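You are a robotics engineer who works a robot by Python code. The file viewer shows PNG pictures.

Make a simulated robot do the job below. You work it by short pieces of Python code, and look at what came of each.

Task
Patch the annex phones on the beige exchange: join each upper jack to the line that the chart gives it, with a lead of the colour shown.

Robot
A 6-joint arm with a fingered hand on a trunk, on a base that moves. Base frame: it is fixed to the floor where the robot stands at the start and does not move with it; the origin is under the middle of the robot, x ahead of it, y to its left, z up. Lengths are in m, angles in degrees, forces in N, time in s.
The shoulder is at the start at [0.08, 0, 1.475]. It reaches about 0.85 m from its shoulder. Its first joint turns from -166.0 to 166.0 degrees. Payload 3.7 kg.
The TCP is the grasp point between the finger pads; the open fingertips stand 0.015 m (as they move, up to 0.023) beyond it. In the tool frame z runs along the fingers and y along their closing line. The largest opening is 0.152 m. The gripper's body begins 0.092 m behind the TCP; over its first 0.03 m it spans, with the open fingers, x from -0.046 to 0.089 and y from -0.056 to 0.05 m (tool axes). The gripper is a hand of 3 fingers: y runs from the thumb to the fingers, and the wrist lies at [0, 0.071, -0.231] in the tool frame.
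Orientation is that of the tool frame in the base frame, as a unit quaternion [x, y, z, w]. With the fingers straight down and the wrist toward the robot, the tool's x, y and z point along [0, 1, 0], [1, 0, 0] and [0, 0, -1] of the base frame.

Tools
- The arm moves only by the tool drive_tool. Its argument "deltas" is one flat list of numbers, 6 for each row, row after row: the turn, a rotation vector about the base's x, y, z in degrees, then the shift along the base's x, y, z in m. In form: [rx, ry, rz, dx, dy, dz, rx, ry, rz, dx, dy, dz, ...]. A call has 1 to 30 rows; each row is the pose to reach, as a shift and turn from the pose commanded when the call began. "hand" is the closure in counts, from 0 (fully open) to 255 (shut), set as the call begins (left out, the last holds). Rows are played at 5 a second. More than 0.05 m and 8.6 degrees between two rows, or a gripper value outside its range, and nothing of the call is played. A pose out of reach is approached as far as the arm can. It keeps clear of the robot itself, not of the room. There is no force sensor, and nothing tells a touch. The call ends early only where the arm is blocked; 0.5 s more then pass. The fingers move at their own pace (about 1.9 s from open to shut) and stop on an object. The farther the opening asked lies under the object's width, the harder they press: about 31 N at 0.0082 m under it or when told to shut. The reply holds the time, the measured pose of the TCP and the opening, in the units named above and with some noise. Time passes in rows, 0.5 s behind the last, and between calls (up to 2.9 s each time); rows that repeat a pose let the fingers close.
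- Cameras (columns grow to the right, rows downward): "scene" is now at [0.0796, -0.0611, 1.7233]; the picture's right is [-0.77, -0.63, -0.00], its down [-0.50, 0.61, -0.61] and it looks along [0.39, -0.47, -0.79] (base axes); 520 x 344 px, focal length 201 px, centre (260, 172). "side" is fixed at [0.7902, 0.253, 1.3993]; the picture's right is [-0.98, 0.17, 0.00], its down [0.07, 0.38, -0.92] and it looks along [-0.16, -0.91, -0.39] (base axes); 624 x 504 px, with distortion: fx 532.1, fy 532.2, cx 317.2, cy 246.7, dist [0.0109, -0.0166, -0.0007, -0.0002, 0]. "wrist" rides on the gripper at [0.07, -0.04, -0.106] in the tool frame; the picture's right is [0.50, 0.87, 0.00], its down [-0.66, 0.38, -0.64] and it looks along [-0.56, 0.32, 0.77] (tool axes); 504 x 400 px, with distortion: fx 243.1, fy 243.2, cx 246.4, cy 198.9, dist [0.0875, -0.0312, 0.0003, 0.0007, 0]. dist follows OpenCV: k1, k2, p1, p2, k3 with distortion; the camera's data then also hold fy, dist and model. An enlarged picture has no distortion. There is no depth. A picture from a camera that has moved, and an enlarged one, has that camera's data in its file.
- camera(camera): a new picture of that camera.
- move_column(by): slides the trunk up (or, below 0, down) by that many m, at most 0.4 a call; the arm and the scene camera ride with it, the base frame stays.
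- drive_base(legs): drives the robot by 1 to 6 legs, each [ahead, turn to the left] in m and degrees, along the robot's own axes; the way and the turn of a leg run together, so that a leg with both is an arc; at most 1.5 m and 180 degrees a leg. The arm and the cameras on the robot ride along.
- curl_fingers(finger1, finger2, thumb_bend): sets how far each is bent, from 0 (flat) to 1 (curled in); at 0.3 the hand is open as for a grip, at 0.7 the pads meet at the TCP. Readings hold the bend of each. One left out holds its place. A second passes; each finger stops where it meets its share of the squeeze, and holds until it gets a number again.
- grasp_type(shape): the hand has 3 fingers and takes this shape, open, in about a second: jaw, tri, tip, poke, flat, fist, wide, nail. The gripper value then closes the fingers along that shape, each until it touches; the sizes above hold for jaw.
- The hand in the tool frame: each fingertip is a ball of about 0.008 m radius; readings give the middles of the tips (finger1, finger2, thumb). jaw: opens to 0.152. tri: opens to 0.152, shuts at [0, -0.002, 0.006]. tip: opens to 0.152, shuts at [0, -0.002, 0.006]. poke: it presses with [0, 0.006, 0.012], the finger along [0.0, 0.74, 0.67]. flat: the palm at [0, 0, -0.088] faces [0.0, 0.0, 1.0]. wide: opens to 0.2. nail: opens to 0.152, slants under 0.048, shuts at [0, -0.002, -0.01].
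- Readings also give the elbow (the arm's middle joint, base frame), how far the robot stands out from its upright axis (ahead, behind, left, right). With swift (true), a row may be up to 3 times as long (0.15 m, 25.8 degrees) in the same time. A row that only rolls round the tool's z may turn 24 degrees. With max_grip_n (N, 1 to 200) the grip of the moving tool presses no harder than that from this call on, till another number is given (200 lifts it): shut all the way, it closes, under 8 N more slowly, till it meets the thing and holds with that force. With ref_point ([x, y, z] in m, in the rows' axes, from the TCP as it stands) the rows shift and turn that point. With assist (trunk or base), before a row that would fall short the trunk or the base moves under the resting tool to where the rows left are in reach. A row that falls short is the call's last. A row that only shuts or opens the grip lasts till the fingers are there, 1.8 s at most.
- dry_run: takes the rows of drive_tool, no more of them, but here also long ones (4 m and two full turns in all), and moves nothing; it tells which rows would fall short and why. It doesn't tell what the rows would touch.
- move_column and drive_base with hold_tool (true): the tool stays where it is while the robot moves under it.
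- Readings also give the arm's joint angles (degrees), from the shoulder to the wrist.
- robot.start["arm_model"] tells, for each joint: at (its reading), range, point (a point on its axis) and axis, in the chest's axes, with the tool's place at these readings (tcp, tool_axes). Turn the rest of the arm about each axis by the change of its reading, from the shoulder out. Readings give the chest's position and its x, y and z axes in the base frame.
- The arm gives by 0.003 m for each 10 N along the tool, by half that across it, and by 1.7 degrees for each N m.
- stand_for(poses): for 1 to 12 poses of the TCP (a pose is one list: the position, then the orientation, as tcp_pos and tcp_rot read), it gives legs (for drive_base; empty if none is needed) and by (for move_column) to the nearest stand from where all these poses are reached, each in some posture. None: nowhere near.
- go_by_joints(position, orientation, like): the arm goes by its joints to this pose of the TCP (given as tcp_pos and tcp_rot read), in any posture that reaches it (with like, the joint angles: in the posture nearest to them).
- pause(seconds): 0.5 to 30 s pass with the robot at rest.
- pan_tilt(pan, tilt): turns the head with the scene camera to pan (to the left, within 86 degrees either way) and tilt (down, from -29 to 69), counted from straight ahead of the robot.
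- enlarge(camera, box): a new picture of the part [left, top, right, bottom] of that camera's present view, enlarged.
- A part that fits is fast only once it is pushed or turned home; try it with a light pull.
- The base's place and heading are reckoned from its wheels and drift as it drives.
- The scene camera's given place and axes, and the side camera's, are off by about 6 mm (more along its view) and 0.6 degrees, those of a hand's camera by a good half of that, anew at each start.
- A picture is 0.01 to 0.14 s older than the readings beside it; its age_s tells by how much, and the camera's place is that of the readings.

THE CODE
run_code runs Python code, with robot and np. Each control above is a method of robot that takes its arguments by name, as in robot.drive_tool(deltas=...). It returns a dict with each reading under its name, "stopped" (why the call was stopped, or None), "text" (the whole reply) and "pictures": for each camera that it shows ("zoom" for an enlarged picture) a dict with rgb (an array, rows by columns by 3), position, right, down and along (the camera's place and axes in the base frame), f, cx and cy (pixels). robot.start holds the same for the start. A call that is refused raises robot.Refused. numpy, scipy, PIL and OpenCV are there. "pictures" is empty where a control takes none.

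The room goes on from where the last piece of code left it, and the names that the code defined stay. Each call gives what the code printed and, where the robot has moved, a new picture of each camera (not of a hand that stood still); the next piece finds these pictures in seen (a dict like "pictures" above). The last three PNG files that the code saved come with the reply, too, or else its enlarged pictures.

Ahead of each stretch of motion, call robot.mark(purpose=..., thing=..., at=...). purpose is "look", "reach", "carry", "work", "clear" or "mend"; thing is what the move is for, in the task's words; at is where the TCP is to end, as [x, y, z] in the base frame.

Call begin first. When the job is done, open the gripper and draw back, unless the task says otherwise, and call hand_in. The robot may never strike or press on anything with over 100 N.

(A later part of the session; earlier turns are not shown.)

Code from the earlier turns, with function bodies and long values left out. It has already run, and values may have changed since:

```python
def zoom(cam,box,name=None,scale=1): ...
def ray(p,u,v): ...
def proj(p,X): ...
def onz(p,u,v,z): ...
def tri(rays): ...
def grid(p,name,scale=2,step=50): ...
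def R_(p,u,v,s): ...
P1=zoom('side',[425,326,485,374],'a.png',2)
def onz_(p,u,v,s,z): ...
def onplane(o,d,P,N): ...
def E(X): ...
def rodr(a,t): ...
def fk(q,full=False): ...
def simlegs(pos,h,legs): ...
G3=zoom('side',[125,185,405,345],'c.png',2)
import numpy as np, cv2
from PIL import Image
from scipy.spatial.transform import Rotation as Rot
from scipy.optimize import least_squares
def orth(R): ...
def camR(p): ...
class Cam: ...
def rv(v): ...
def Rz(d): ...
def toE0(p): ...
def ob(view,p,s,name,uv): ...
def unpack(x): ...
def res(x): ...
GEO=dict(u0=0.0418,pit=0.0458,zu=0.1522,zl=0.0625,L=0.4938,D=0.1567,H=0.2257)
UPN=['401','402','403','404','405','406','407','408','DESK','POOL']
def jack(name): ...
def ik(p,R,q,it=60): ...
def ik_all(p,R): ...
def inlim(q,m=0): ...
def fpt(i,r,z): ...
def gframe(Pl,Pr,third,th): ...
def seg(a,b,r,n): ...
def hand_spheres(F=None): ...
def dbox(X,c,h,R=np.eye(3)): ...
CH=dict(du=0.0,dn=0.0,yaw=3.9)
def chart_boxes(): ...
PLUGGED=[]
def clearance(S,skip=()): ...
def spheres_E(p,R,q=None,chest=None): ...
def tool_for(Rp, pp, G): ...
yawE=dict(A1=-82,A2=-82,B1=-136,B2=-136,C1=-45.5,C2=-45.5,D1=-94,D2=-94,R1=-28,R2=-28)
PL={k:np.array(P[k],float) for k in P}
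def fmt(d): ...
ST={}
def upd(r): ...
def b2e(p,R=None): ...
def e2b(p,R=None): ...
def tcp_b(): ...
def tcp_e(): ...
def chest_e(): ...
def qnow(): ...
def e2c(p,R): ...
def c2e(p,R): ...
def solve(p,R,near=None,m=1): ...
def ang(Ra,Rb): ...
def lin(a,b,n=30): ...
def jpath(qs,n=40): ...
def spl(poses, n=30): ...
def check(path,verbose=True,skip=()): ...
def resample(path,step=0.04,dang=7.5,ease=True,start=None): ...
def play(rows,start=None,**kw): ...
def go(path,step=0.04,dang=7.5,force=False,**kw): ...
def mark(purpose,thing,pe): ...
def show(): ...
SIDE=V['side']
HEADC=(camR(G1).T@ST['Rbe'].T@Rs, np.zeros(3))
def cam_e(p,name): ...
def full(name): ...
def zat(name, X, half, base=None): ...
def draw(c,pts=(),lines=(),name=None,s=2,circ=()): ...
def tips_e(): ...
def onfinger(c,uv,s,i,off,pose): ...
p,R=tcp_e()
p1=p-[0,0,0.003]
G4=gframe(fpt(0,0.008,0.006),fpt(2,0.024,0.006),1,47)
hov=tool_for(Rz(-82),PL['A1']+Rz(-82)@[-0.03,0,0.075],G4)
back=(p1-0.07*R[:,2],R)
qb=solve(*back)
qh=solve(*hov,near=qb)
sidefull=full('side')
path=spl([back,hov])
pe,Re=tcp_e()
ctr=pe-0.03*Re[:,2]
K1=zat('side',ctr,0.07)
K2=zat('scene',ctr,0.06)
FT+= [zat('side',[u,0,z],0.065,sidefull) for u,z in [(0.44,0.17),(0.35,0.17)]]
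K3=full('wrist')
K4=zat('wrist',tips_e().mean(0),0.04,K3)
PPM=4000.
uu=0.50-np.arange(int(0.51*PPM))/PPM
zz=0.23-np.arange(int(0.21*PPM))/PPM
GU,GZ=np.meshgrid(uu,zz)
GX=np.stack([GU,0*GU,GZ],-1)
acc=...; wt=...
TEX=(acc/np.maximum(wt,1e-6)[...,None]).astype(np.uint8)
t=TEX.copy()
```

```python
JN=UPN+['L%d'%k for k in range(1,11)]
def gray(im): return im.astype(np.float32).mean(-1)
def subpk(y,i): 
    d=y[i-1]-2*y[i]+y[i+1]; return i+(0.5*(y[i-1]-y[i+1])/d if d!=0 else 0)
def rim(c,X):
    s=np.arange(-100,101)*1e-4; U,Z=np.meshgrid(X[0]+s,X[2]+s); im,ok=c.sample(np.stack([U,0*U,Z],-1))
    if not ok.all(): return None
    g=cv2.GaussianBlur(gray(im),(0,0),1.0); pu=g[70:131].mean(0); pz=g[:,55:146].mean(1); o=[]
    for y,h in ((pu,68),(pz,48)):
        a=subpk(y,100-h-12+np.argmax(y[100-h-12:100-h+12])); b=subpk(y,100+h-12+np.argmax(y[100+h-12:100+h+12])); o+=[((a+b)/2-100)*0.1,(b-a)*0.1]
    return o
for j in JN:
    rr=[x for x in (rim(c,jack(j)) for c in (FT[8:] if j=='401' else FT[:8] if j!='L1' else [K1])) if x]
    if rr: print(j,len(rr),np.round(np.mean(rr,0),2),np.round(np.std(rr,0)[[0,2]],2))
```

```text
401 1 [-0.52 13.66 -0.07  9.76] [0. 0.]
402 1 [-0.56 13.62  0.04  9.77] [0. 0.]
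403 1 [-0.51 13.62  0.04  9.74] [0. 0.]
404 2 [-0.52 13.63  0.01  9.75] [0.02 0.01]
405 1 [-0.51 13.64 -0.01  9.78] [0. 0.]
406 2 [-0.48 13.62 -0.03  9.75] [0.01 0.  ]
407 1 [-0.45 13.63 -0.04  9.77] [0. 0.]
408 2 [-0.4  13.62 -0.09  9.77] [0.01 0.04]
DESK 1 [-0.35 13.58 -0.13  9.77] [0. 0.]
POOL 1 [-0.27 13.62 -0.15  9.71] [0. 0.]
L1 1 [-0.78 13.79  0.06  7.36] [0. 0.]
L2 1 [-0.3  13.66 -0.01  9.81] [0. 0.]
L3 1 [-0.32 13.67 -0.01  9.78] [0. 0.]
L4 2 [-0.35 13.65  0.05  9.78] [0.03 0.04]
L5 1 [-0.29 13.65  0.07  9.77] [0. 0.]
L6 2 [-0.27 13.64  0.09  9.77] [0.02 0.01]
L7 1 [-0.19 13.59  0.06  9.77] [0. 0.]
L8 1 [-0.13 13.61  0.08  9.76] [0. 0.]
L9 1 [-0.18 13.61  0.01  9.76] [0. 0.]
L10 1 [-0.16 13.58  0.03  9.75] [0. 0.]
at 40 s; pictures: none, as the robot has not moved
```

```python
ob2=[]
for j in JN:
    if j=='L1': continue
    for c in (FT[8:] if j=='401' else FT[:8]):
        x=rim(c,jack(j))
        if x: ob2.append((c,j,c.proj(jack(j)+np.array([x[0],0,x[2]])*1e-3)[0]))
anch=np.array([PL[k] for k in ['A1','A2','B1','B2','R1','R2','C1','C2','D1','D2','E1','E2','F1','F2']]+[[0,0,0],[0.49,0,0]])
uv0=sidefull.proj(anch)
def res(x):
    R,t=rv(x[:3])@SIDE[0],SIDE[1]+x[3:6]; o=[]
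    for c,j,uv in ob2:
        X=jack(j); X[2]+=x[6]*(j[0]!='L'); o+=list((c.moved(R,t).proj(X)[0]-uv)/c.f*0.95/0.00004)
    o+=list(((sidefull.moved(R,t).proj(anch)-uv0)/532*0.85/0.0008).ravel())
    return np.array(o)
sol=least_squares(res,np.zeros(7),x_scale=0.001); print(sol.x,np.std(sol.fun))
SIDE=(rv(sol.x[:3])@SIDE[0],SIDE[1]+sol.x[3:6]); GEO['zu']+=sol.x[6]; print(GEO)
FT=[c.moved(*SIDE) for c in FT]; sidefull=sidefull.moved(*SIDE)
acc=np.zeros(GU.shape+(3,)); wt=np.zeros(GU.shape)
for i,c in enumerate(FT+[cam_e(G3,'side')]):
    im,ok=c.sample(GX); w=cv2.erode(ok.astype(np.uint8),np.ones((9,9))).astype(float)
    if i<8: w*=(GU<0.422)
    elif i<10: w*=(GZ>0.13)&(GU<0.5)
    else: w*=((GZ<0.13)&(GU>=0.422))
    acc+=im*w[...,None]; wt+=w
TEX=(acc/np.maximum(wt,1e-6)[...,None]).astype(np.uint8); TEXG=gray(TEX)
lib=r'''
def texpatch(u,z,hu,hz,res):
    a=np.arange(-int(hu/res),int(hu/res)+1)*res; b=np.arange(-int(hz/res),int(hz/res)+1)*res
    U,Z=np.meshgrid(u-a,z-b); return U,Z
def patches():
    P=[]
    for j in JN:
        X=jack(j); P.append(('j'+j,X[0],X[2],0.0095,0.0075))
        P.append(('a'+j,X[0]+0.009,X[2]+0.029,0.011,0.010)); P.append(('b'+j,X[0]-0.009,X[2]+0.029,0.011,0.010))
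    for u in np.arange(0.34,0.48,0.025): P.append(('ban',u,0.2155,0.012,0.008))
    return P
def matchface(c,search=0.004,thr=0.8):
    out=[]
    for nm,u,z,hu,hz in patches():
        if nm[0]=='j' and nm[1:] in PLUGGED: continue
        X=np.array([u,0,z]); d=c.depth(X)[0]
        if d<0.03: continue
        uv=c.proj(X+np.array([[0,0,0],[1e-3,0,0],[0,0,1e-3]])); H,W=c.rgb.shape[:2]
        if not(5<uv[0,0]<W-5 and 5<uv[0,1]<H-5): continue
        if c.dist is not None and d/np.linalg.norm(X-c.t)<0.55: continue
        su,sz=1e-3/np.linalg.norm(uv[1]-uv[0]),1e-3/np.linalg.norm(uv[2]-uv[0])
        if max(su,sz)>0.0025: continue
        res=0.00025
        U,Z=texpatch(u,z,hu,hz,res)
        src=('L2' if nm=='jL1' else None); du=-GEO['pit'] if src else 0
        T=cv2.remap(TEXG,((0.5-U-du)*PPM).astype(np.float32),((0.23-Z)*PPM).astype(np.float32),cv2.INTER_LINEAR)
        T=cv2.GaussianBlur(T,(0,0),max(0.5,0.8*su/res),sigmaY=max(0.5,0.8*sz/res))
        U,Z=texpatch(u,z,hu+search,hz+search,res); im,ok=c.sample(np.stack([U,0*U,Z],-1))
        if ok.mean()<0.97: continue
        M=cv2.matchTemplate(gray(im),T,cv2.TM_CCOEFF_NORMED); i,k=np.unravel_index(M.argmax(),M.shape)
        if M[i,k]<thr or i in(0,M.shape[0]-1) or k in(0,M.shape[1]-1): continue
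        dz=-(subpk(M[:,k],i)-(M.shape[0]-1)/2)*res; dU=-(subpk(M[i],k)-(M.shape[1]-1)/2)*res
        out.append((nm,X,c.proj(X+[dU,0,dz])[0],M[i,k],max(0.00006,0.15*min(su,sz))))
    return out
def fitface(cs,search=0.007,sr=0.5,st=0.008,verbose=True,thr=0.8):
    # cs: pictures of one camera at one instant; gives its pose in E
    R0,t0=cs[0].R,cs[0].t; x=np.zeros(6); n=0; rms=9
    for s_ in (search,0.002):
        R,t=rv(x[:3])@R0,t0+x[3:]
        M=[(c,m) for c in cs for m in matchface(c.moved(R,t),s_,thr)]
        if len(M)<3: return None
        def res(x):
            R,t=rv(x[:3])@R0,t0+x[3:]; o=[]
            for c,(nm,X,uv,sc,sg) in M:
                cc=c.moved(R,t); o+=list((cc.proj(X)[0]-uv)/c.f*cc.depth(X)[0]/sg)
            return np.r_[o,x[:3]/np.radians(sr),x[3:]/st]
        sol=least_squares(res,x,loss='soft_l1',x_scale=0.001); sol=least_squares(res,sol.x,loss='cauchy',f_scale=1.5,x_scale=0.001); x=sol.x
    e=np.abs(sol.fun[:-6]).reshape(-1,2).max(1)
    if verbose: print('face: n',len(M),'inl',int((e<3).sum()),'med',round(float(np.median(e)),2),'rot',np.degrees(x[:3]).round(2),'shift mm',(x[3:]*1e3).round(2))
    ST['lastM']=M
    return rv(x[:3])@R0,t0+x[3:]
'''
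open('lib3.py','w').write(lib); exec(lib)
K3=full('wrist'); f1=fitface([K3])
tiles=[cam_e(zoom('wrist',b),'wrist') for b in ([0,70,168,203],[140,200,340,358],[200,130,368,263])]
f2=fitface(tiles); print([m[0] for c,m in ST['lastM']])
hs=zat('scene',[0.25,0,0.11],0.15); f3=fitface([hs])
f4=fitface([sidefull]); f5=fitface([cam_e(G3,'side')])
Image.fromarray(hs.rgb).save('a.png')
```

```text
[-0.0027  0.001  -0.0017  0.0017  0.0026 -0.0014 -0.0001] 0.7542386051316243
{'u0': 0.0418, 'pit': 0.0458, 'zu': np.float64(0.1520985183173458), 'zl': 0.0625, 'L': 0.4938, 'D': 0.1567, 'H': 0.2257}
face: n 22 inl 21 med 0.89 rot [-0.2  -0.    0.29] shift mm [ 3.78 -1.71 -0.16]
face: n 22 inl 17 med 1.01 rot [-0.1   0.02  0.33] shift mm [ 3.63 -1.67  0.23]
['jL5', 'jL6', 'jL7', 'aL7', 'j401', 'a401', 'b401', 'j402', 'a402', 'b403', 'j404', 'a404', 'b404', 'bL1', 'ban', 'ban', 'ban', 'ban', 'bL1', 'aL2', 'bL2', 'jL3']
face: n 61 inl 61 med 0.55 rot [-0.43 -0.04  0.03] shift mm [-0.58  7.19 -4.62]
face: n 61 inl 61 med 0.47 rot [-0.06  0.   -0.05] shift mm [ 0.73  0.92 -0.64]
face: n 60 inl 60 med 0.23 rot [-0.02  0.01 -0.03] shift mm [ 0.47  0.57 -0.13]
at 40 s; pictures: a.png
```

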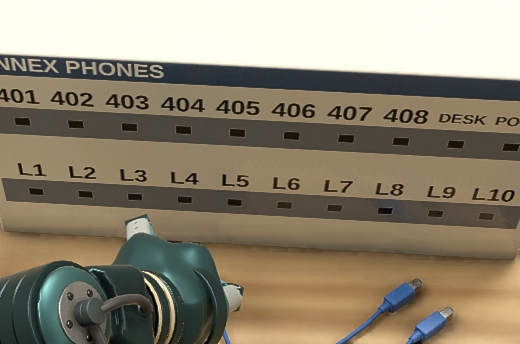

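```python
lib=r'''
PD=dict(L=0.026,T=0.0125,W=0.0157,r=0.001,tl=0.013,tT=0.0084,tW=0.0121)
def feat(rgb,col):
    x=cv2.GaussianBlur(rgb.astype(np.float32),(0,0),0.7); R,G,B=x[...,0],x[...,1],x[...,2]; s=R+G+B+30
    return {'blue':(B-G)/s,'red':(R-G-0.25*(G+B)*0-0.1*s)/s,'yellow':(G-B-0.13*s)/s}[col]
def box_sil(c,R,p,h,r,ctr=(0,0,0),n=9):
    # silhouette samples of a rounded box: rows of (local point, local normal)
    cl=R.T@(c.t-p)-np.array(ctr); hi=np.array(h)-r; out=[]
    for ax in range(3):
        a,b=(ax+1)%3,(ax+2)%3
        for sa in(-1,1):
            for sb in(-1,1):
                e=np.zeros(3); e[a]=sa*hi[a]; e[b]=sb*hi[b]; v=cl-e
                if (sa*v[a]>r)==(sb*v[b]>r): continue
                N=np.zeros(3); N[a]=-v[b]; N[b]=v[a]; N/=np.linalg.norm(N)
                if N@e<0: N=-N
                if N[a]*sa<-0.02 or N[b]*sb<-0.02: N=-N
                m=max(4,int(n*h[ax]/0.008))
                for s in np.linspace(-0.88,0.88,m):
                    q=e.copy(); q[ax]=s*hi[ax]; out.append((q+r*N+ctr,N,ax))
    return out
def find_edges(c,R,p,col,search,F=None,dims=None):
    d=dims or PD; F=feat(c.rgb,col) if F is None else F; out=[]; H,W=F.shape
    x=cv2.GaussianBlur(c.rgb.astype(np.float32),(0,0),0.7); teal=((x[...,1]-x[...,0])/(x.sum(-1)+30)>0.045)&(x[...,1]>x[...,2]*0.93)
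    for q,N,ax in box_sil(c,R,p,np.array([d['L'],d['T'],d['W']])/2,d['r']):
        X=R@q+p; uv=c.proj(np.array([X,X+R@N*1e-3,X+R[:,ax]*1e-3])); e=uv[2]-uv[0]; e/=np.linalg.norm(e); nn=np.array([-e[1],e[0]]); 
        if nn@(uv[1]-uv[0])<0: nn=-nn
        pp=c.f/c.depth(X)[0]; L=max(4,search*pp+3); s=np.arange(-L,L+0.01,0.5); P=uv[0]+s[:,None]*nn
        if P.min()<1 or P[:,0].max()>W-2 or P[:,1].max()>H-2: continue
        y=cv2.remap(F,(P[:,0]-0.5).astype(np.float32)[None],(P[:,1]-0.5).astype(np.float32)[None],cv2.INTER_LINEAR)[0]
        cr=np.where((y[:-1]>0.03)&(y[1:]<=0.03))[0]
        if not len(cr): continue
        i=cr[np.argmin(np.abs(s[cr]))]; k=6
        if i<k or i+k+1>=len(y): continue
        a,b=y[i-k:i-k+3].mean(),y[i+k-1:i+k+2].mean()
        if a<0.06 or b>0.025: continue
        j=P[i+k].astype(int)
        if teal[j[1],j[0]]: continue
        I=cv2.remap(x,(P[i-k:i+k+2,0]-0.5).astype(np.float32)[None],(P[i-k:i+k+2,1]-0.5).astype(np.float32)[None],cv2.INTER_LINEAR)[0]
        dv=I[:2].mean(0)-I[-2:].mean(0); w=np.clip((I-I[-2:].mean(0))@dv/(dv@dv),0,1)
        s0=s[i-k]-0.25+0.5*w.sum()
        out.append((q,N,uv[0]+s0*nn,nn,pp))
    return out
def fitplug(cs,R0,p0,col='blue',sp=(0.01,0.01,0.01),sr=(10,10,10),searches=(0.004,0.002,0.001,0.0008),dims=False,verbose=True):
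    # priors are in the plug's first frame (a,t,w)
    x=np.zeros(9); Fs=[feat(c.rgb,col) for c in cs]; sp=np.array(sp); sr=np.radians(sr)
    def pose(x): return R0@rv(x[:3]),p0+R0@x[3:6]
    for s_ in searches:
        R,p=pose(x); dd=dict(PD); dd['L']+=x[6]; dd['T']+=x[7]; dd['W']+=x[8]; xd=x[6:].copy()
        Ed=[(c,find_edges(c,R,p,col,s_,F,dd)) for c,F in zip(cs,Fs)]; Ed=[(c,[np.array(z) for z in zip(*e)]) for c,e in Ed if len(e)>2]
        if not Ed: return None
        def res(x):
            R,p=pose(x); o=[]
            for c,(q,N,uv,nn,pp) in Ed:
                qq=q+np.sign(q)*(x[6:]-xd)/2
                o.append(((c.proj(qq@R.T+p)-uv)*nn).sum(1)/np.maximum(0.6,pp*0.00006))
            return np.r_[np.concatenate(o),x[:3]/sr,x[3:6]/sp,x[6:]/(0.003 if dims else 1e-6)]
        def loss(z):
            rho=np.empty((3,len(z))); k=1.5**2 if s_<0.0015 else 6.0**2; t=1+z/k
            rho[0]=k*np.log(t); rho[1]=1/t; rho[2]=-1/(k*t*t); rho[0,-9:]=z[-9:]; rho[1,-9:]=1; rho[2,-9:]=0; return rho
        sol=least_squares(res,x,loss=loss,x_scale=np.r_[np.minimum(sr,0.02),np.minimum(sp,0.001),[0.001 if dims else 1e-6]*3]); x=sol.x
    e=np.abs(sol.fun[:-9]); R,p=pose(x)
    ST['lastE']=Ed
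    if verbose: print('plug: n',[len(z[1][0]) for z in Ed],'inl',int((e<2.5).sum()),'med',round(float(np.median(e)),2),'rot',np.degrees(x[:3]).round(1),'shift mm',(x[3:6]*1e3).round(2),(x[6:]*1e3).round(2) if dims else '')
    return R,p
def boxlines(R,p,h,ctr=(0,0,0)):
    L=[]
    for ax in range(3):
        a,b=(ax+1)%3,(ax+2)%3
        for sa in(-1,1):
            for sb in(-1,1):
                e=np.zeros(3); e[a]=sa*h[a]; e[b]=sb*h[b]; f=e.copy(); e[ax]=-h[ax]; f[ax]=h[ax]
                L.append((R@(e+ctr)+p,R@(f+ctr)+p))
    return L
def pluglines(R,p):
    d=PD; return boxlines(R,p,np.array([d['L'],d['T'],d['W']])/2)+boxlines(R,p,np.array([d['tl'],d['tT'],d['tW']])/2,((d['L']+d['tl'])/2,0,0))
def yawof(R): return np.degrees(np.arctan2(R[1,0],R[0,0]))
def ontable(cs,p0,yaw,col='blue',**kw):
    return fitplug(cs,Rz(yaw),np.array([p0[0],p0[1],PD['W']/2]),col,sp=(0.02,0.02,1e-5),sr=(0.01,0.01,20),**kw)
def montage(ims,name,cols=2):
    H=max(i.shape[0] for i in ims); W=max(i.shape[1] for i in ims); rows=-(-len(ims)//cols); M=np.zeros((rows*H,min(cols,len(ims))*W,3),np.uint8)
    for k,i in enumerate(ims): M[k//cols*H:k//cols*H+i.shape[0],k%cols*W:k%cols*W+i.shape[1]]=i
    Image.fromarray(M).save(name)
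'''
open('lib4.py','w').write(lib); exec(lib)
ims=[]; PP={}
for k in ['A1','A2','B1','B2','R1','C1','D2']:
    c=zat('side',PL[k],0.03,sidefull); col='red' if k[0]=='R' else 'blue'
    print(k,end=' '); ontable([c],PL[k],yawE[k],col,dims=True)
    PP[k]=ontable([c],PL[k],yawE[k],col); print('   ',PP[k][1],yawof(PP[k][0]))
    if k in('A1','B1','R1'): ims.append(draw(c,lines=pluglines(*PP[k]),s=1))
cw=zat('wrist',PL['A1'],0.022,K3).moved(*f2)
for k in ['A1']:
    ontable([cw],PP[k][1],yawof(PP[k][0]),dims=True); w=ontable([cw],PP[k][1],yawof(PP[k][0])); print(w[1],yawof(w[0])); ims.append(draw(cw,lines=pluglines(*w),s=1.24))
montage(ims,'a.png')
```

```text
A1 plug: n [57] inl 57 med 0.16 rot [-0.  -0.   3.4] shift mm [-2.63 -0.22 -0.  ] [ 1.29 -0.01 -1.06]
plug: n [55] inl 48 med 0.77 rot [0.  0.  2.3] shift mm [-2.75 -0.26 -0.  ] 
    [0.3205 0.079  0.0078] -79.68608156054496
A2 plug: n [55] inl 54 med 0.16 rot [-0.  -0.   3.5] shift mm [-2.01 -0.35 -0.  ] [ 1.38  0.02 -1.17]
plug: n [53] inl 45 med 1.0 rot [0.  0.  2.5] shift mm [-2.19 -0.4  -0.  ] 
    [0.2817 0.0713 0.0078] -79.48855358636793
B1 plug: n [53] inl 52 med 0.14 rot [-0.   0.  -2.8] shift mm [-0.55 -1.36 -0.  ] [ 1.45  0.02 -1.31]
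plug: n [34] inl 30 med 0.13 rot [-0.   0.  -2.9] shift mm [-0.37 -2.28  0.  ] 
    [0.1136 0.0591 0.0079] -138.89909609318093
B2 plug: n [52] inl 51 med 0.16 rot [-0.   0.  -2.8] shift mm [-0.74 -1.25 -0.  ] [ 1.5  -0.02 -1.31]
plug: n [34] inl 30 med 0.21 rot [-0.   0.  -2.8] shift mm [-0.54 -2.14  0.  ] 
    [0.0878 0.0889 0.0079] -138.80551033076875
R1 plug: n [53] inl 51 med 0.2 rot [ 0.  -0.  -2.8] shift mm [-1.41  1.19 -0.  ] [ 1.27  0.   -0.81]
plug: n [50] inl 31 med 1.7 rot [-0.  -0.  -0.6] shift mm [-1.2   1.16  0.  ] 
    [0.1042 0.2276 0.0079] -28.646617727979102
C1 plug: n [54] inl 52 med 0.14 rot [ 0.   0.  -3.3] shift mm [-1.74  1.14 -0.  ] [ 1.22 -0.06 -1.12]
plug: n [54] inl 35 med 1.07 rot [-0.   0.  -0.6] shift mm [-1.74  1.13 -0.  ] 
    [-0.0105  0.1125  0.0078] -46.12067090928714
D2 plug: n [53] inl 49 med 0.31 rot [-0.   0.   2.5] shift mm [-0.86  0.14 -0.  ] [ 0.64 -0.11 -0.86]
plug: n [54] inl 46 med 0.53 rot [-0.   0.   2.5] shift mm [-1.1   0.18 -0.  ] 
    [-0.1416  0.086   0.0078] -91.54091945261465
plug: n [50] inl 50 med 0.29 rot [0.  0.  1.2] shift mm [-1.65  1.01  0.  ] [ 1.3  -0.08  0.16]
plug: n [50] inl 50 med 0.55 rot [-0.  -0.   1.1] shift mm [-0.85  1.03 -0.  ] 
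[0.3214 0.08   0.0078] -78.54637788001143
at 40 s; pictures: a.png
```

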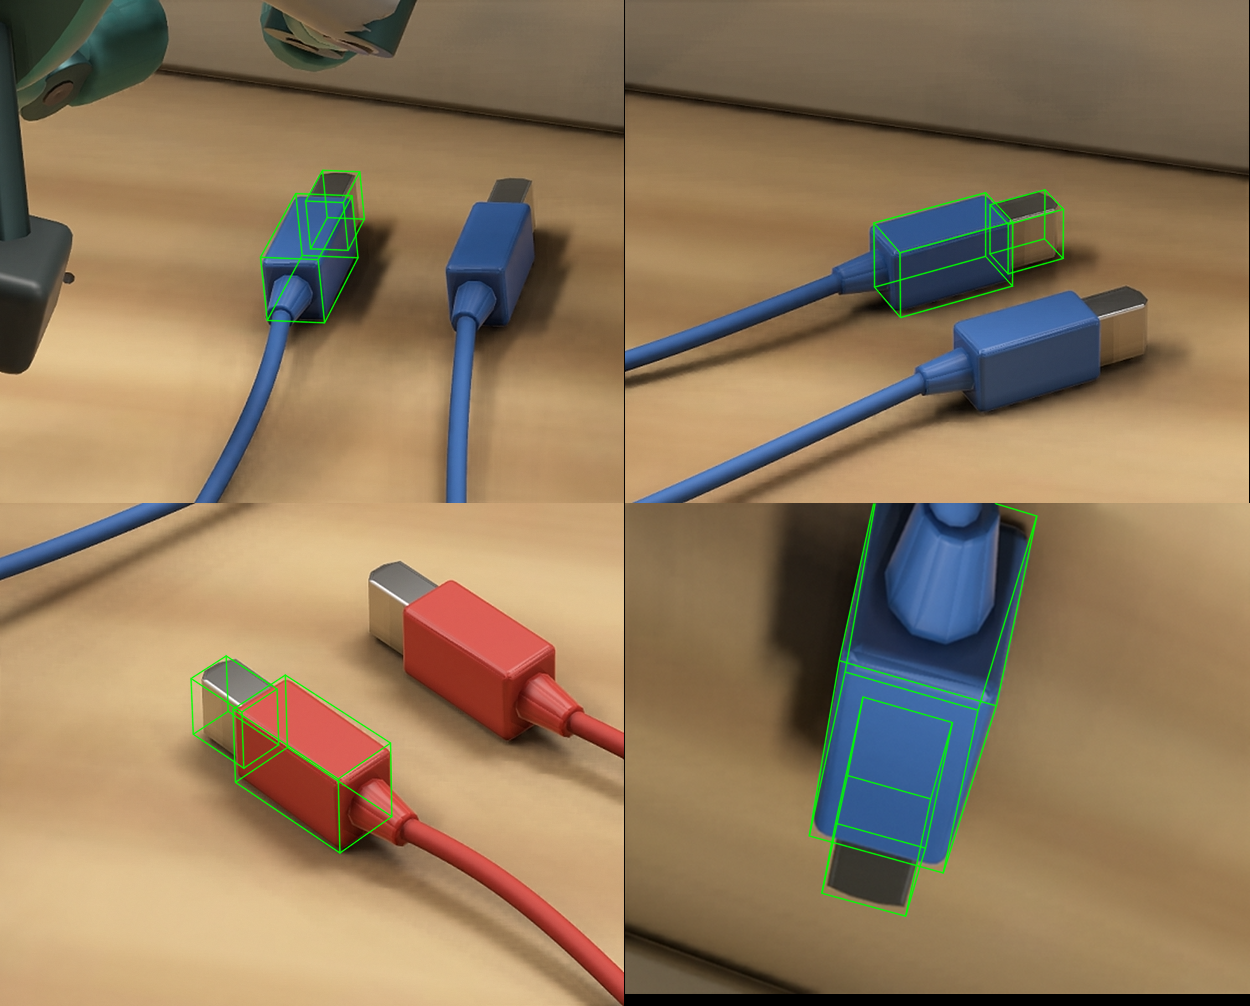

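```python
PD.update(L=0.0273,T=0.0125,W=0.0147,tl=0.013,tT=0.0083,tW=0.0120)
ims=[]
for k in ['A1','A2','B1','B2','R1','R2','C1','C2','D1','D2']:
    c=zat('side',PL[k],0.02,sidefull); col='red' if k[0]=='R' else 'blue'
    PP[k]=ontable([c],PL[k],yawE[k],col); print('   ',k,PP[k][1],round(yawof(PP[k][0]),1))
    if k in('B2','R1'): ims.append(draw(c,lines=pluglines(*PP[k]),s=2)[250:750,310:930])
c=cam_e(P1,'side'); w=ontable([c],PL['E1'],105); ims.append(draw(c,lines=pluglines(*w),s=2)[180:680,100:720])
cw=cam_e(zoom('wrist',[170,0,290,95]),'wrist').moved(*f2)
w=ontable([cw],PP['A1'][1],yawof(PP['A1'][0])); print(w[1],yawof(w[0])); w2=ontable([cw],PP['A2'][1],yawof(PP['A2'][0])); print(w2[1],yawof(w2[0]))
w3=ontable([cw],PP['A2'][1],yawof(PP['A2'][0]),dims=True)
ims.append(draw(cw,lines=pluglines(*w)+pluglines(*w2),s=1.24))
montage(ims,'a.png')
```

```text
plug: n [57] inl 57 med 0.17 rot [-0.   0.   3.4] shift mm [-1.87  0.09 -0.  ] 
    A1 [0.321  0.0781 0.0073] -78.6
plug: n [55] inl 54 med 0.21 rot [0.  0.  3.4] shift mm [-1.27 -0.09 -0.  ] 
    A2 [0.2822 0.0704 0.0073] -78.6
plug: n [53] inl 52 med 0.78 rot [-0.  -0.  -2.9] shift mm [-0.18 -0.71 -0.  ] 
    B1 [0.1146 0.0579 0.0073] -138.9
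plug: n [53] inl 52 med 0.88 rot [-0. -0. -3.] shift mm [-0.37 -0.64 -0.  ] 
    B2 [0.0887 0.0877 0.0073] -139.0
plug: n [52] inl 52 med 0.62 rot [ 0.  -0.  -2.8] shift mm [-0.93  0.76  0.  ] 
    R1 [0.1043 0.2271 0.0074] -30.8
plug: n [52] inl 51 med 0.37 rot [ 0.  -0.  -2.8] shift mm [-1.07  1.07  0.  ] 
    R2 [0.0838 0.1932 0.0074] -30.8
plug: n [55] inl 54 med 0.39 rot [-0.   0.  -3.4] shift mm [-1.23  0.72 -0.  ] 
    C1 [-0.0104  0.1119  0.0073] -48.9
plug: n [55] inl 55 med 0.58 rot [-0.   0.  -4.4] shift mm [-0.66  0.45 -0.  ] 
    C2 [-0.0413  0.086   0.0073] -49.9
plug: n [55] inl 55 med 1.04 rot [-0.   0.   2.8] shift mm [-0.32  0.15  0.  ] 
    D1 [-0.1019  0.0843  0.0074] -91.2
plug: n [56] inl 53 med 0.49 rot [-0.   0.   2.4] shift mm [-0.29  0.15 -0.  ] 
    D2 [-0.1417  0.0852  0.0073] -91.6
plug: n [45] inl 44 med 0.16 rot [-0.  -0.  -0.8] shift mm [ 1.72 -0.67 -0.  ] 
plug: n [56] inl 53 med 0.49 rot [0.  0.  0.2] shift mm [-0.48  0.79  0.  ] 
[0.3217 0.0788 0.0074] -78.38882811112434
plug: n [55] inl 53 med 1.12 rot [-0.   0.  -0.2] shift mm [-0.37  1.48 -0.  ] 
[0.2835 0.0711 0.0073] -78.74074473055578
plug: n [54] inl 53 med 0.35 rot [ 0.   0.  -0.1] shift mm [ 0.07  1.43 -0.  ] [ 0.16  0.   -0.67]
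at 40 s; pictures: a.png
```

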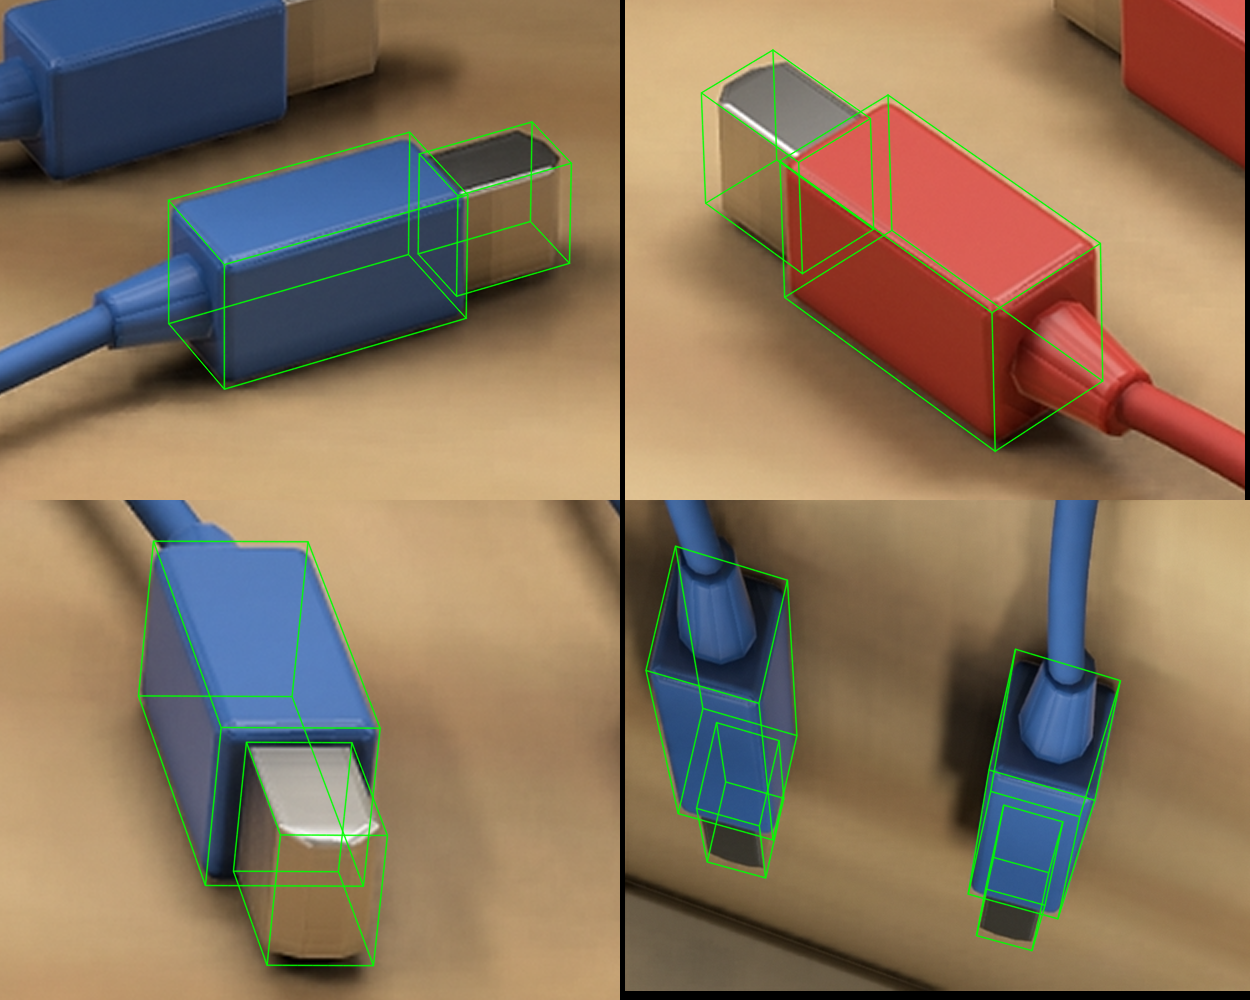

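```python
PD.update(W=0.0143,tl=0.0127,tT=0.0082,tW=0.0119)
CAL=[]
def relocal(c,f,keep=True):
    # shift the base->E frame so that the wrist camera stands where the face says
    if keep: CAL.append((camR(c.p),np.array(c.p['position']),f[0],f[1],tcp_b(),ST.get('stand',1)))
    M=f[0]@c.R.T; dy=np.degrees(np.arctan2(M[1,0]-M[0,1],M[0,0]+M[1,1]))
    ST['Rbe']=Rz(dy)@ST['Rbe']; ST['tbe']=Rz(dy)@(ST['tbe']-c.t)+f[1]
relocal(tiles[0],f2); print(ST['tbe'],yawof(ST['Rbe']))
TH=47
G4=gframe(fpt(0,0.0088,0.0065),fpt(2,0.0208,0.006),1,TH); print(G4)
plug=(Rz(-78.5),np.array([0.3217,0.0788,0.00715]))
def grasp_pose(pl,h=0.0105,back=0.005,dz=0,da=0):
    R,p=pl; q=p+R@[-back+da,0,0]; q[2]=h+dz
    return tool_for(Rz(yawof(R)),q,G4)
HS=hand_spheres([[(0.036,-0.088),(0.048,-0.040),(0.029,-0.009),(0.011,0.006)],[(0.036,-0.088),(0.043,-0.040),(0.020,-0.012),(0.0,-0.012)],[(0.036,-0.088),(0.052,-0.041),(0.039,-0.009),(0.024,0.006)]])
tg=grasp_pose(plug,dz=0.02,da=-0.005)
mark('reach','a blue lead, first plug',grasp_pose(plug)[0])
r=go(lin(tcp_e(),tg),step=0.025,max_grip_n=200); show(); print(tcp_e()[0]-tg[0],ang(tcp_e()[1],tg[1]))
K3=full('wrist'); f=fitface([K3])
K4=zat('wrist',tips_e().mean(0)-[0,0,0.01],0.035,K3)
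w=ontable([K4],plug[1],-78.5); print(w[1],yawof(w[0]))
draw(K4,circ=[(x,0.008) for x in tips_e()],lines=pluglines(*w),name='a.png',s=2)
K1=zat('side',tips_e().mean(0),0.06,sidefull); draw(K1,circ=[(x,0.008) for x in tips_e()],name='b.png',s=1.5)
```

```text
[-0.6801  0.1793 -0.9028] 26.972627962051885
(array([[-0.6568,  0.2894, -0.6963],
       [ 0.1841,  0.957 ,  0.2241],
       [ 0.7312,  0.019 , -0.6819]]), array([ 0.0038, -0.0082,  0.0063]))
ok qmin [-16.  10. 102. -45. -94. -63.] qmax [-12.  12. 111. -40. -84. -59.] end [-12.  10. 102. -40. -84. -59.] jump 0.4 {'table': 21, 'exch': 76, 'chart': 178}
t 41.1 tcpE [0.3263 0.0903 0.0389] q [-12.1  10.5 102.5 -39.7 -84.3 -58.8] w 0.0171 bend [0.68, 1.0, 0.61] tips [[0.0118, 0.0058, 0.0065], [0.0181, -0.0107, -0.0466], [-0.0008, -0.024, 0.003]] chestz 1.3753
[ 0.0002 -0.0002 -0.0003] 0.38577412917883486
face: n 15 inl 14 med 0.88 rot [ 0.08 -0.02 -0.04] shift mm [-0.56 -0.41  1.01]
plug: n [47] inl 34 med 1.25 rot [0. 0. 2.] shift mm [-5.47  0.1  -0.  ] 
[0.3207 0.0842 0.0071] -76.50262990900346
at 41 s; pictures: scene, wrist, side, a.png, b.png
```

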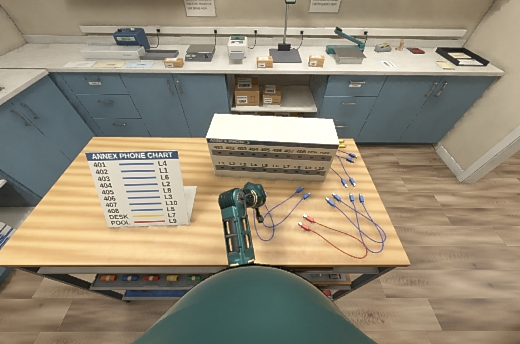

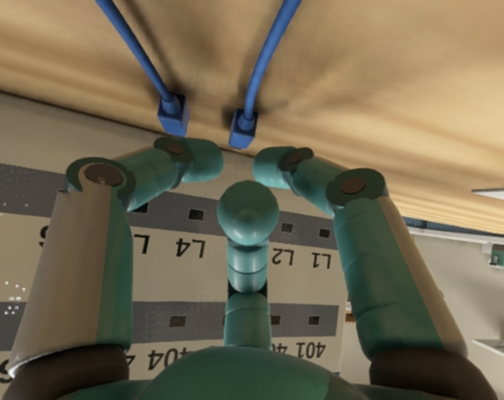

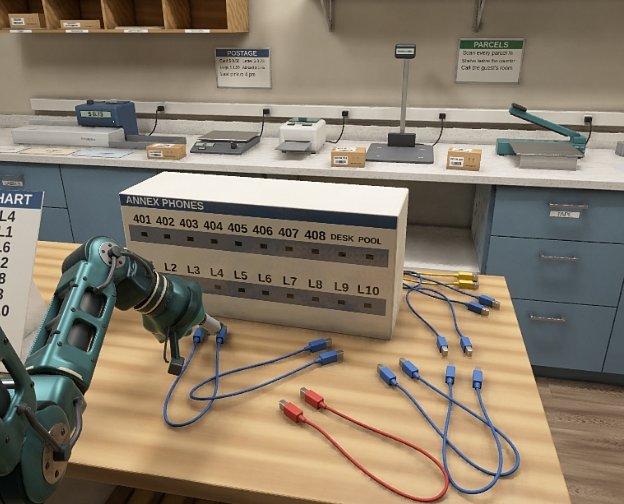

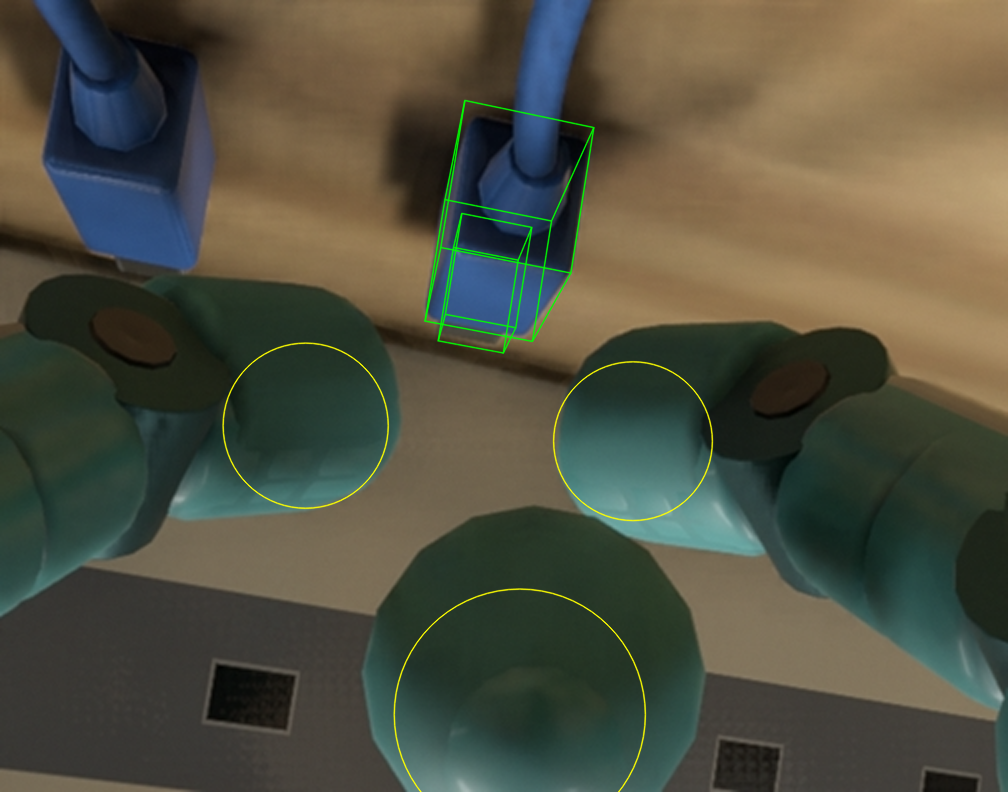

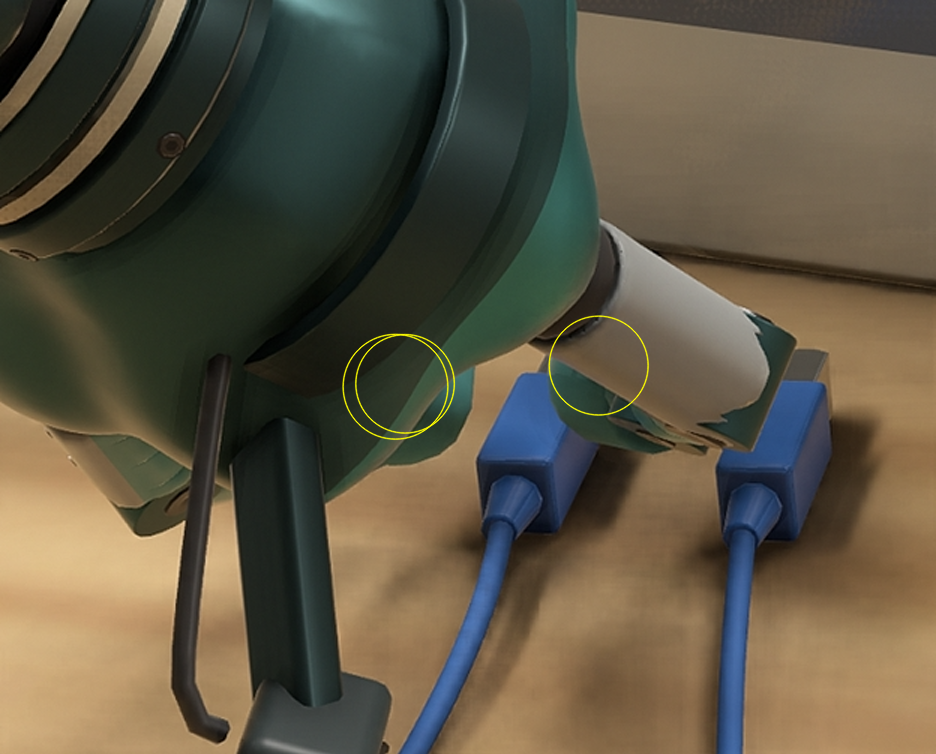

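```python
lib=r'''
TC=[orth(np.array([[0.4997,-0.6633,-0.5572],[0.8662,0.3823,0.3218],[0.0,-0.6434,0.7655]])),np.array([0.07,-0.04,-0.106])]
def read_e(): return b2e(*tcp_b())
def tcp_e(): return ST['cmd']
def cam_e(p,name):
    if name=='side': return Cam(p,*SIDE)
    if name=='wrist':
        q,R=tcp_e(); return Cam(p,R@TC[0],q+R@TC[1])
    C=ST.get('head')
    R=camR(p); t,R=b2e(np.array(p['position'])+R@C[1],R@C[0]); return Cam(p,R,t)
def fix(f,c=None,frame=True):
    R=f[0]@TC[0].T; p=f[1]-R@TC[1]
    if c is not None: CAL.append((camR(c.p),np.array(c.p['position']),f[0],f[1],tcp_b(),ST.get('stand',1)))
    ST['cmd']=(p,R)
    if frame: ST['tbe']=ST['tbe']+0.5*(p-read_e()[0])
def play(rows,**kw):
    r=None
    while rows:
        cur=tcp_e(); k=0
        while k<min(30,len(rows)) and ang(rows[k][1],cur[1])<170: k+=1
        ch,rows=rows[:k],rows[k:]; d=[]
        for p,R in ch:
            d+=list(np.degrees(ST['Rbe'].T@Rot.from_matrix(R@cur[1].T).as_rotvec()))+list(ST['Rbe'].T@(p-cur[0]))
        r=upd(robot.drive_tool(deltas=[float(round(x,5)) for x in d],**kw)); ST['cmd']=ch[-1]
        p,R=read_e(); err=p-ch[-1][0]
        if r['stopped'] or np.linalg.norm(err)>0.006 or ang(R,ch[-1][1])>2.5:
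            print('off target',err,round(ang(R,ch[-1][1]),2),r['text'].splitlines()[-3:]); ST['off']=True
            if r['stopped'] or np.linalg.norm(err)>0.012: raise RuntimeError('off target')
    return r
def show():
    r=ST['r']; p,R=read_e(); print('t',r['time_s'],'cmd',tcp_e()[0],'read-cmd mm',((p-tcp_e()[0])*1e3).round(1),round(ang(R,tcp_e()[1]),1),'q',qnow(),'bend',r['bend'],'tips',r['fingertips'])
def wtiles(boxes=([0,120,190,270],[150,150,350,309],[160,240,362,400])):
    return [cam_e(zoom('wrist',b),'wrist') for b in boxes]
def curl(**kw): return upd(robot.curl_fingers(**kw))
'''
open('lib5.py','w').write(lib); ST['cmd']=tcp_e(); exec(lib); ST['head']=HEADC
K3=full('wrist'); K3.cx+=0.5; K3.cy+=0.5; f=fitface([K3]); tl=wtiles(); f=fitface(tl); fix(f,tl[0]); show()
tg=grasp_pose(plug,h=0.011); tg=(tg[0]-0.0007*plug[0][:,1],tg[1])
p,R=tcp_e(); print(tg[0]-p,ang(R,tg[1]))
r=play([(p+(tg[0]-p)*[1,1,0.45],tg[1]),(p+(tg[0]-p)*[1,1,0.8],tg[1]),tg]); show()
K4=zat('wrist',tips_e()[[0,2]].mean(0),0.028); a1=draw(K4,lines=pluglines(*plug),s=1.24)
K1=zat('side',plug[1],0.04,sidefull); a2=draw(K1,lines=pluglines(*plug),s=1)
montage([a1,a2],'a.png')
```

```text
face: n 15 inl 14 med 0.94 rot [ 0.05  0.07 -0.09] shift mm [-1.05  0.68  1.83]
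face: n 19 inl 17 med 0.91 rot [-0.03  0.05 -0.1 ] shift mm [-0.96  0.77  1.45]
t 41.1 cmd [0.3251 0.0909 0.0404] read-cmd mm [ 0.6 -0.3 -0.7] 0.1 q [-12.1  10.5 102.5 -39.7 -84.3 -58.8] bend [0.68, 1.0, 0.61] tips [[0.0118, 0.0058, 0.0065], [0.0181, -0.0107, -0.0466], [-0.0008, -0.024, 0.003]]
[ 0.0013 -0.0055 -0.0206] 0.4781019307879774
t 42.2 cmd [0.3264 0.0854 0.0198] read-cmd mm [ 0.6 -0.8 -0.9] 0.5 q [-11.8  10.8  97.6 -39.6 -80.6 -56.7] bend [0.68, 1.0, 0.61] tips [[0.0118, 0.0058, 0.0065], [0.019, -0.0111, -0.0471], [-0.0009, -0.0198, -0.0008]]
at 42 s; pictures: scene, wrist, side, a.png
```

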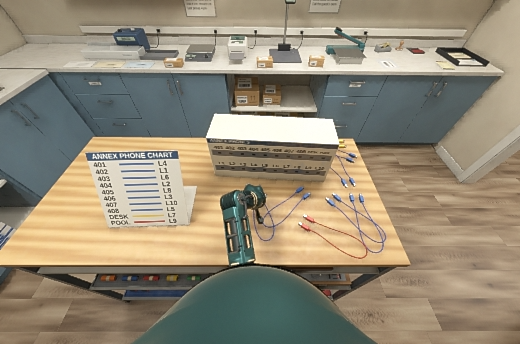

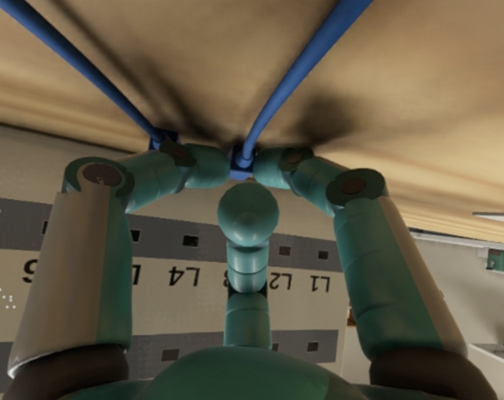

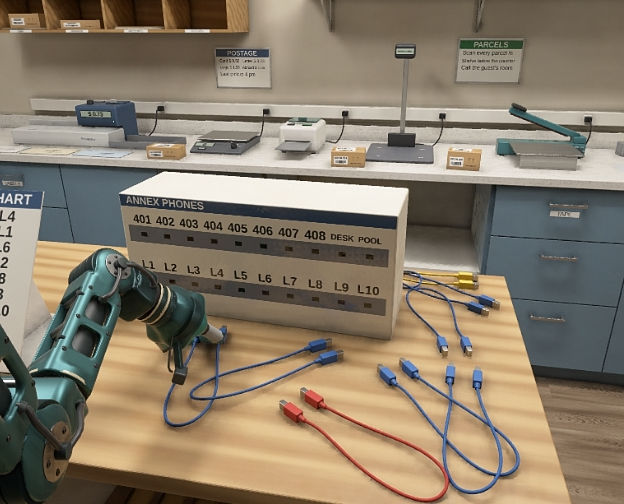

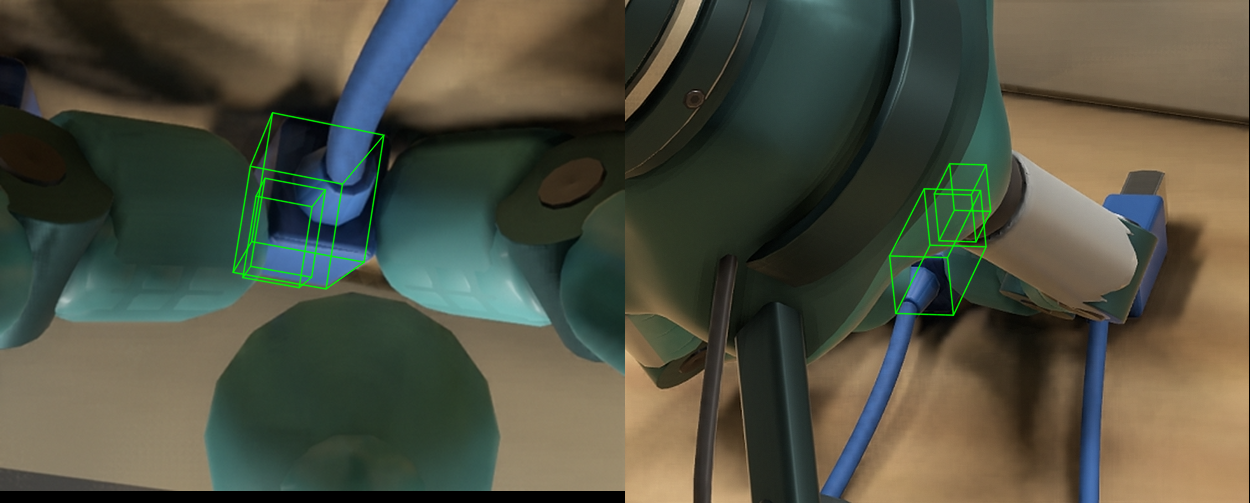

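```python
tl=wtiles(([0,170,190,320],[150,200,350,359],[160,240,362,400])); f=fitface(tl)
K4=zat('wrist',tips_e()[[0,2]].mean(0),0.045).moved(*f)
q=plug[1]+plug[0]@[-0.005,0,0]; q[2]=0
L=[(q-0.05*plug[0][:,1]+[0,0,h],q+0.05*plug[0][:,1]+[0,0,h]) for h in (0,0.008)]
draw(K4,lines=L+pluglines(*PP['A2']),circ=[(x,0.008) for x in tips_e()],s=2.4,name='a.png')
c=zat('side',PL['A2'],0.02,sidefull); w=ontable([c],PP['A2'][1],-78.6)
print(tips_e()); print(ST['r']['text'])
```

```text
face: n 17 inl 15 med 0.86 rot [ 0.17 -0.04 -0.1 ] shift mm [ 0.31  0.47 -0.79]
plug: n [31] inl 31 med 0.25 rot [-0.  -0.   0.4] shift mm [0.55 0.04 0.  ] 
[[0.3349 0.0891 0.0084]
 [0.3107 0.1322 0.0362]
 [0.3068 0.0852 0.0165]]
time_s: 42.2
tcp_pos: [0.855, -0.5417, 0.9209]
tcp_rot: [0.801, 0.448, -0.269, 0.291]
gripper_width: 0.0141
shape: fingers
bend: [0.68, 1.0, 0.61]
fingertips: [[0.0118, 0.0058, 0.0065], [0.019, -0.0111, -0.0471], [-0.0009, -0.0198, -0.0008]]
joint angles: [-11.8, 10.8, 0.0, 97.6, -39.6, -80.6, -56.7]
elbow: [1.0081, -0.1525, 1.0453]
joints allow a turn about the tool's z of: [250.0, -80.0]
trunk travel left (down, up): [-0.735, 0.105]
robot x, y, heading: [1.0569, 0.016, -113.2]
stands out: [0.605, 0.268, 0.304, 0.304]
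chest position: [1.0556, 0.0158, 1.3753]
chest axes: [[-0.3903, -0.9207, 0.0], [0.9207, -0.3903, 0.0], [0.0, -0.0001, 1.0]]
head pan, tilt: [0.0, 50.0]
at 42 s; pictures: a.png
```

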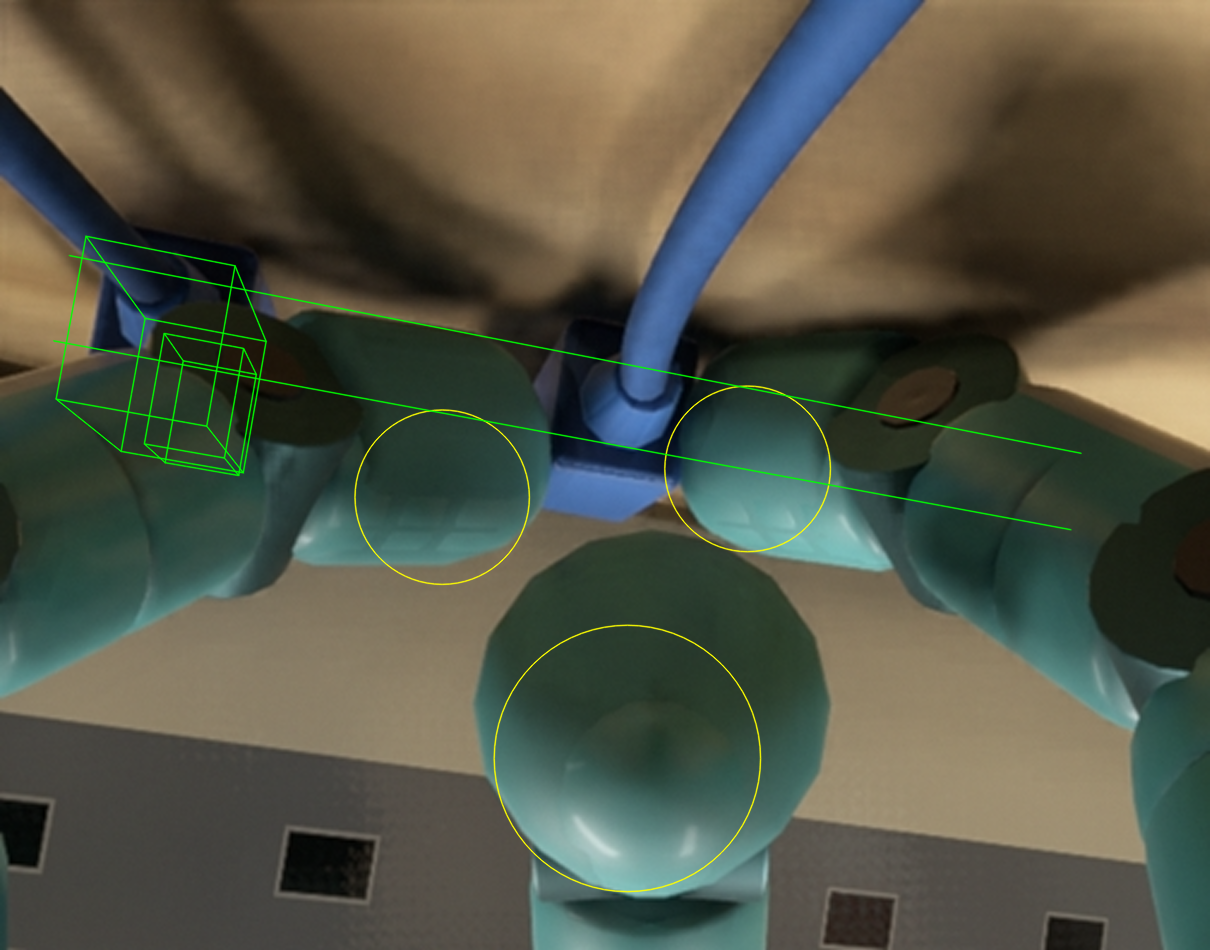

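```python
mark('mend','a blue lead, first plug',tcp_e()[0])
r=curl(thumb_bend=0.59); show()
r=upd(robot.pause(seconds=1.0)); show()
K4=zat('wrist',tips_e()[[0,2]].mean(0),0.045)
draw(K4,circ=[(x,0.008) for x in tips_e()],s=1.6,name='a.png'); print(tips_e())
```

```text
t 43.3 cmd [0.3264 0.0854 0.0198] read-cmd mm [ 0.7 -0.6 -1. ] 0.5 q [-11.8  10.8  97.6 -39.6 -80.6 -56.7] bend [0.68, 1.0, 0.6] tips [[0.0103, 0.0066, 0.0059], [0.019, -0.0111, -0.0471], [-0.0003, -0.0231, 0.0018]]
t 44.3 cmd [0.3264 0.0854 0.0198] read-cmd mm [ 0.7 -0.6 -0.9] 0.5 q [-11.8  10.8  97.6 -39.6 -80.6 -56.7] bend [0.68, 1.0, 0.6] tips [[0.0103, 0.0066, 0.0059], [0.019, -0.0111, -0.0471], [-0.0003, -0.0228, 0.001]]
[[0.3354 0.0885 0.01  ]
 [0.3107 0.1322 0.0362]
 [0.3043 0.0843 0.0142]]
at 44 s; pictures: scene, wrist, side, a.png
```

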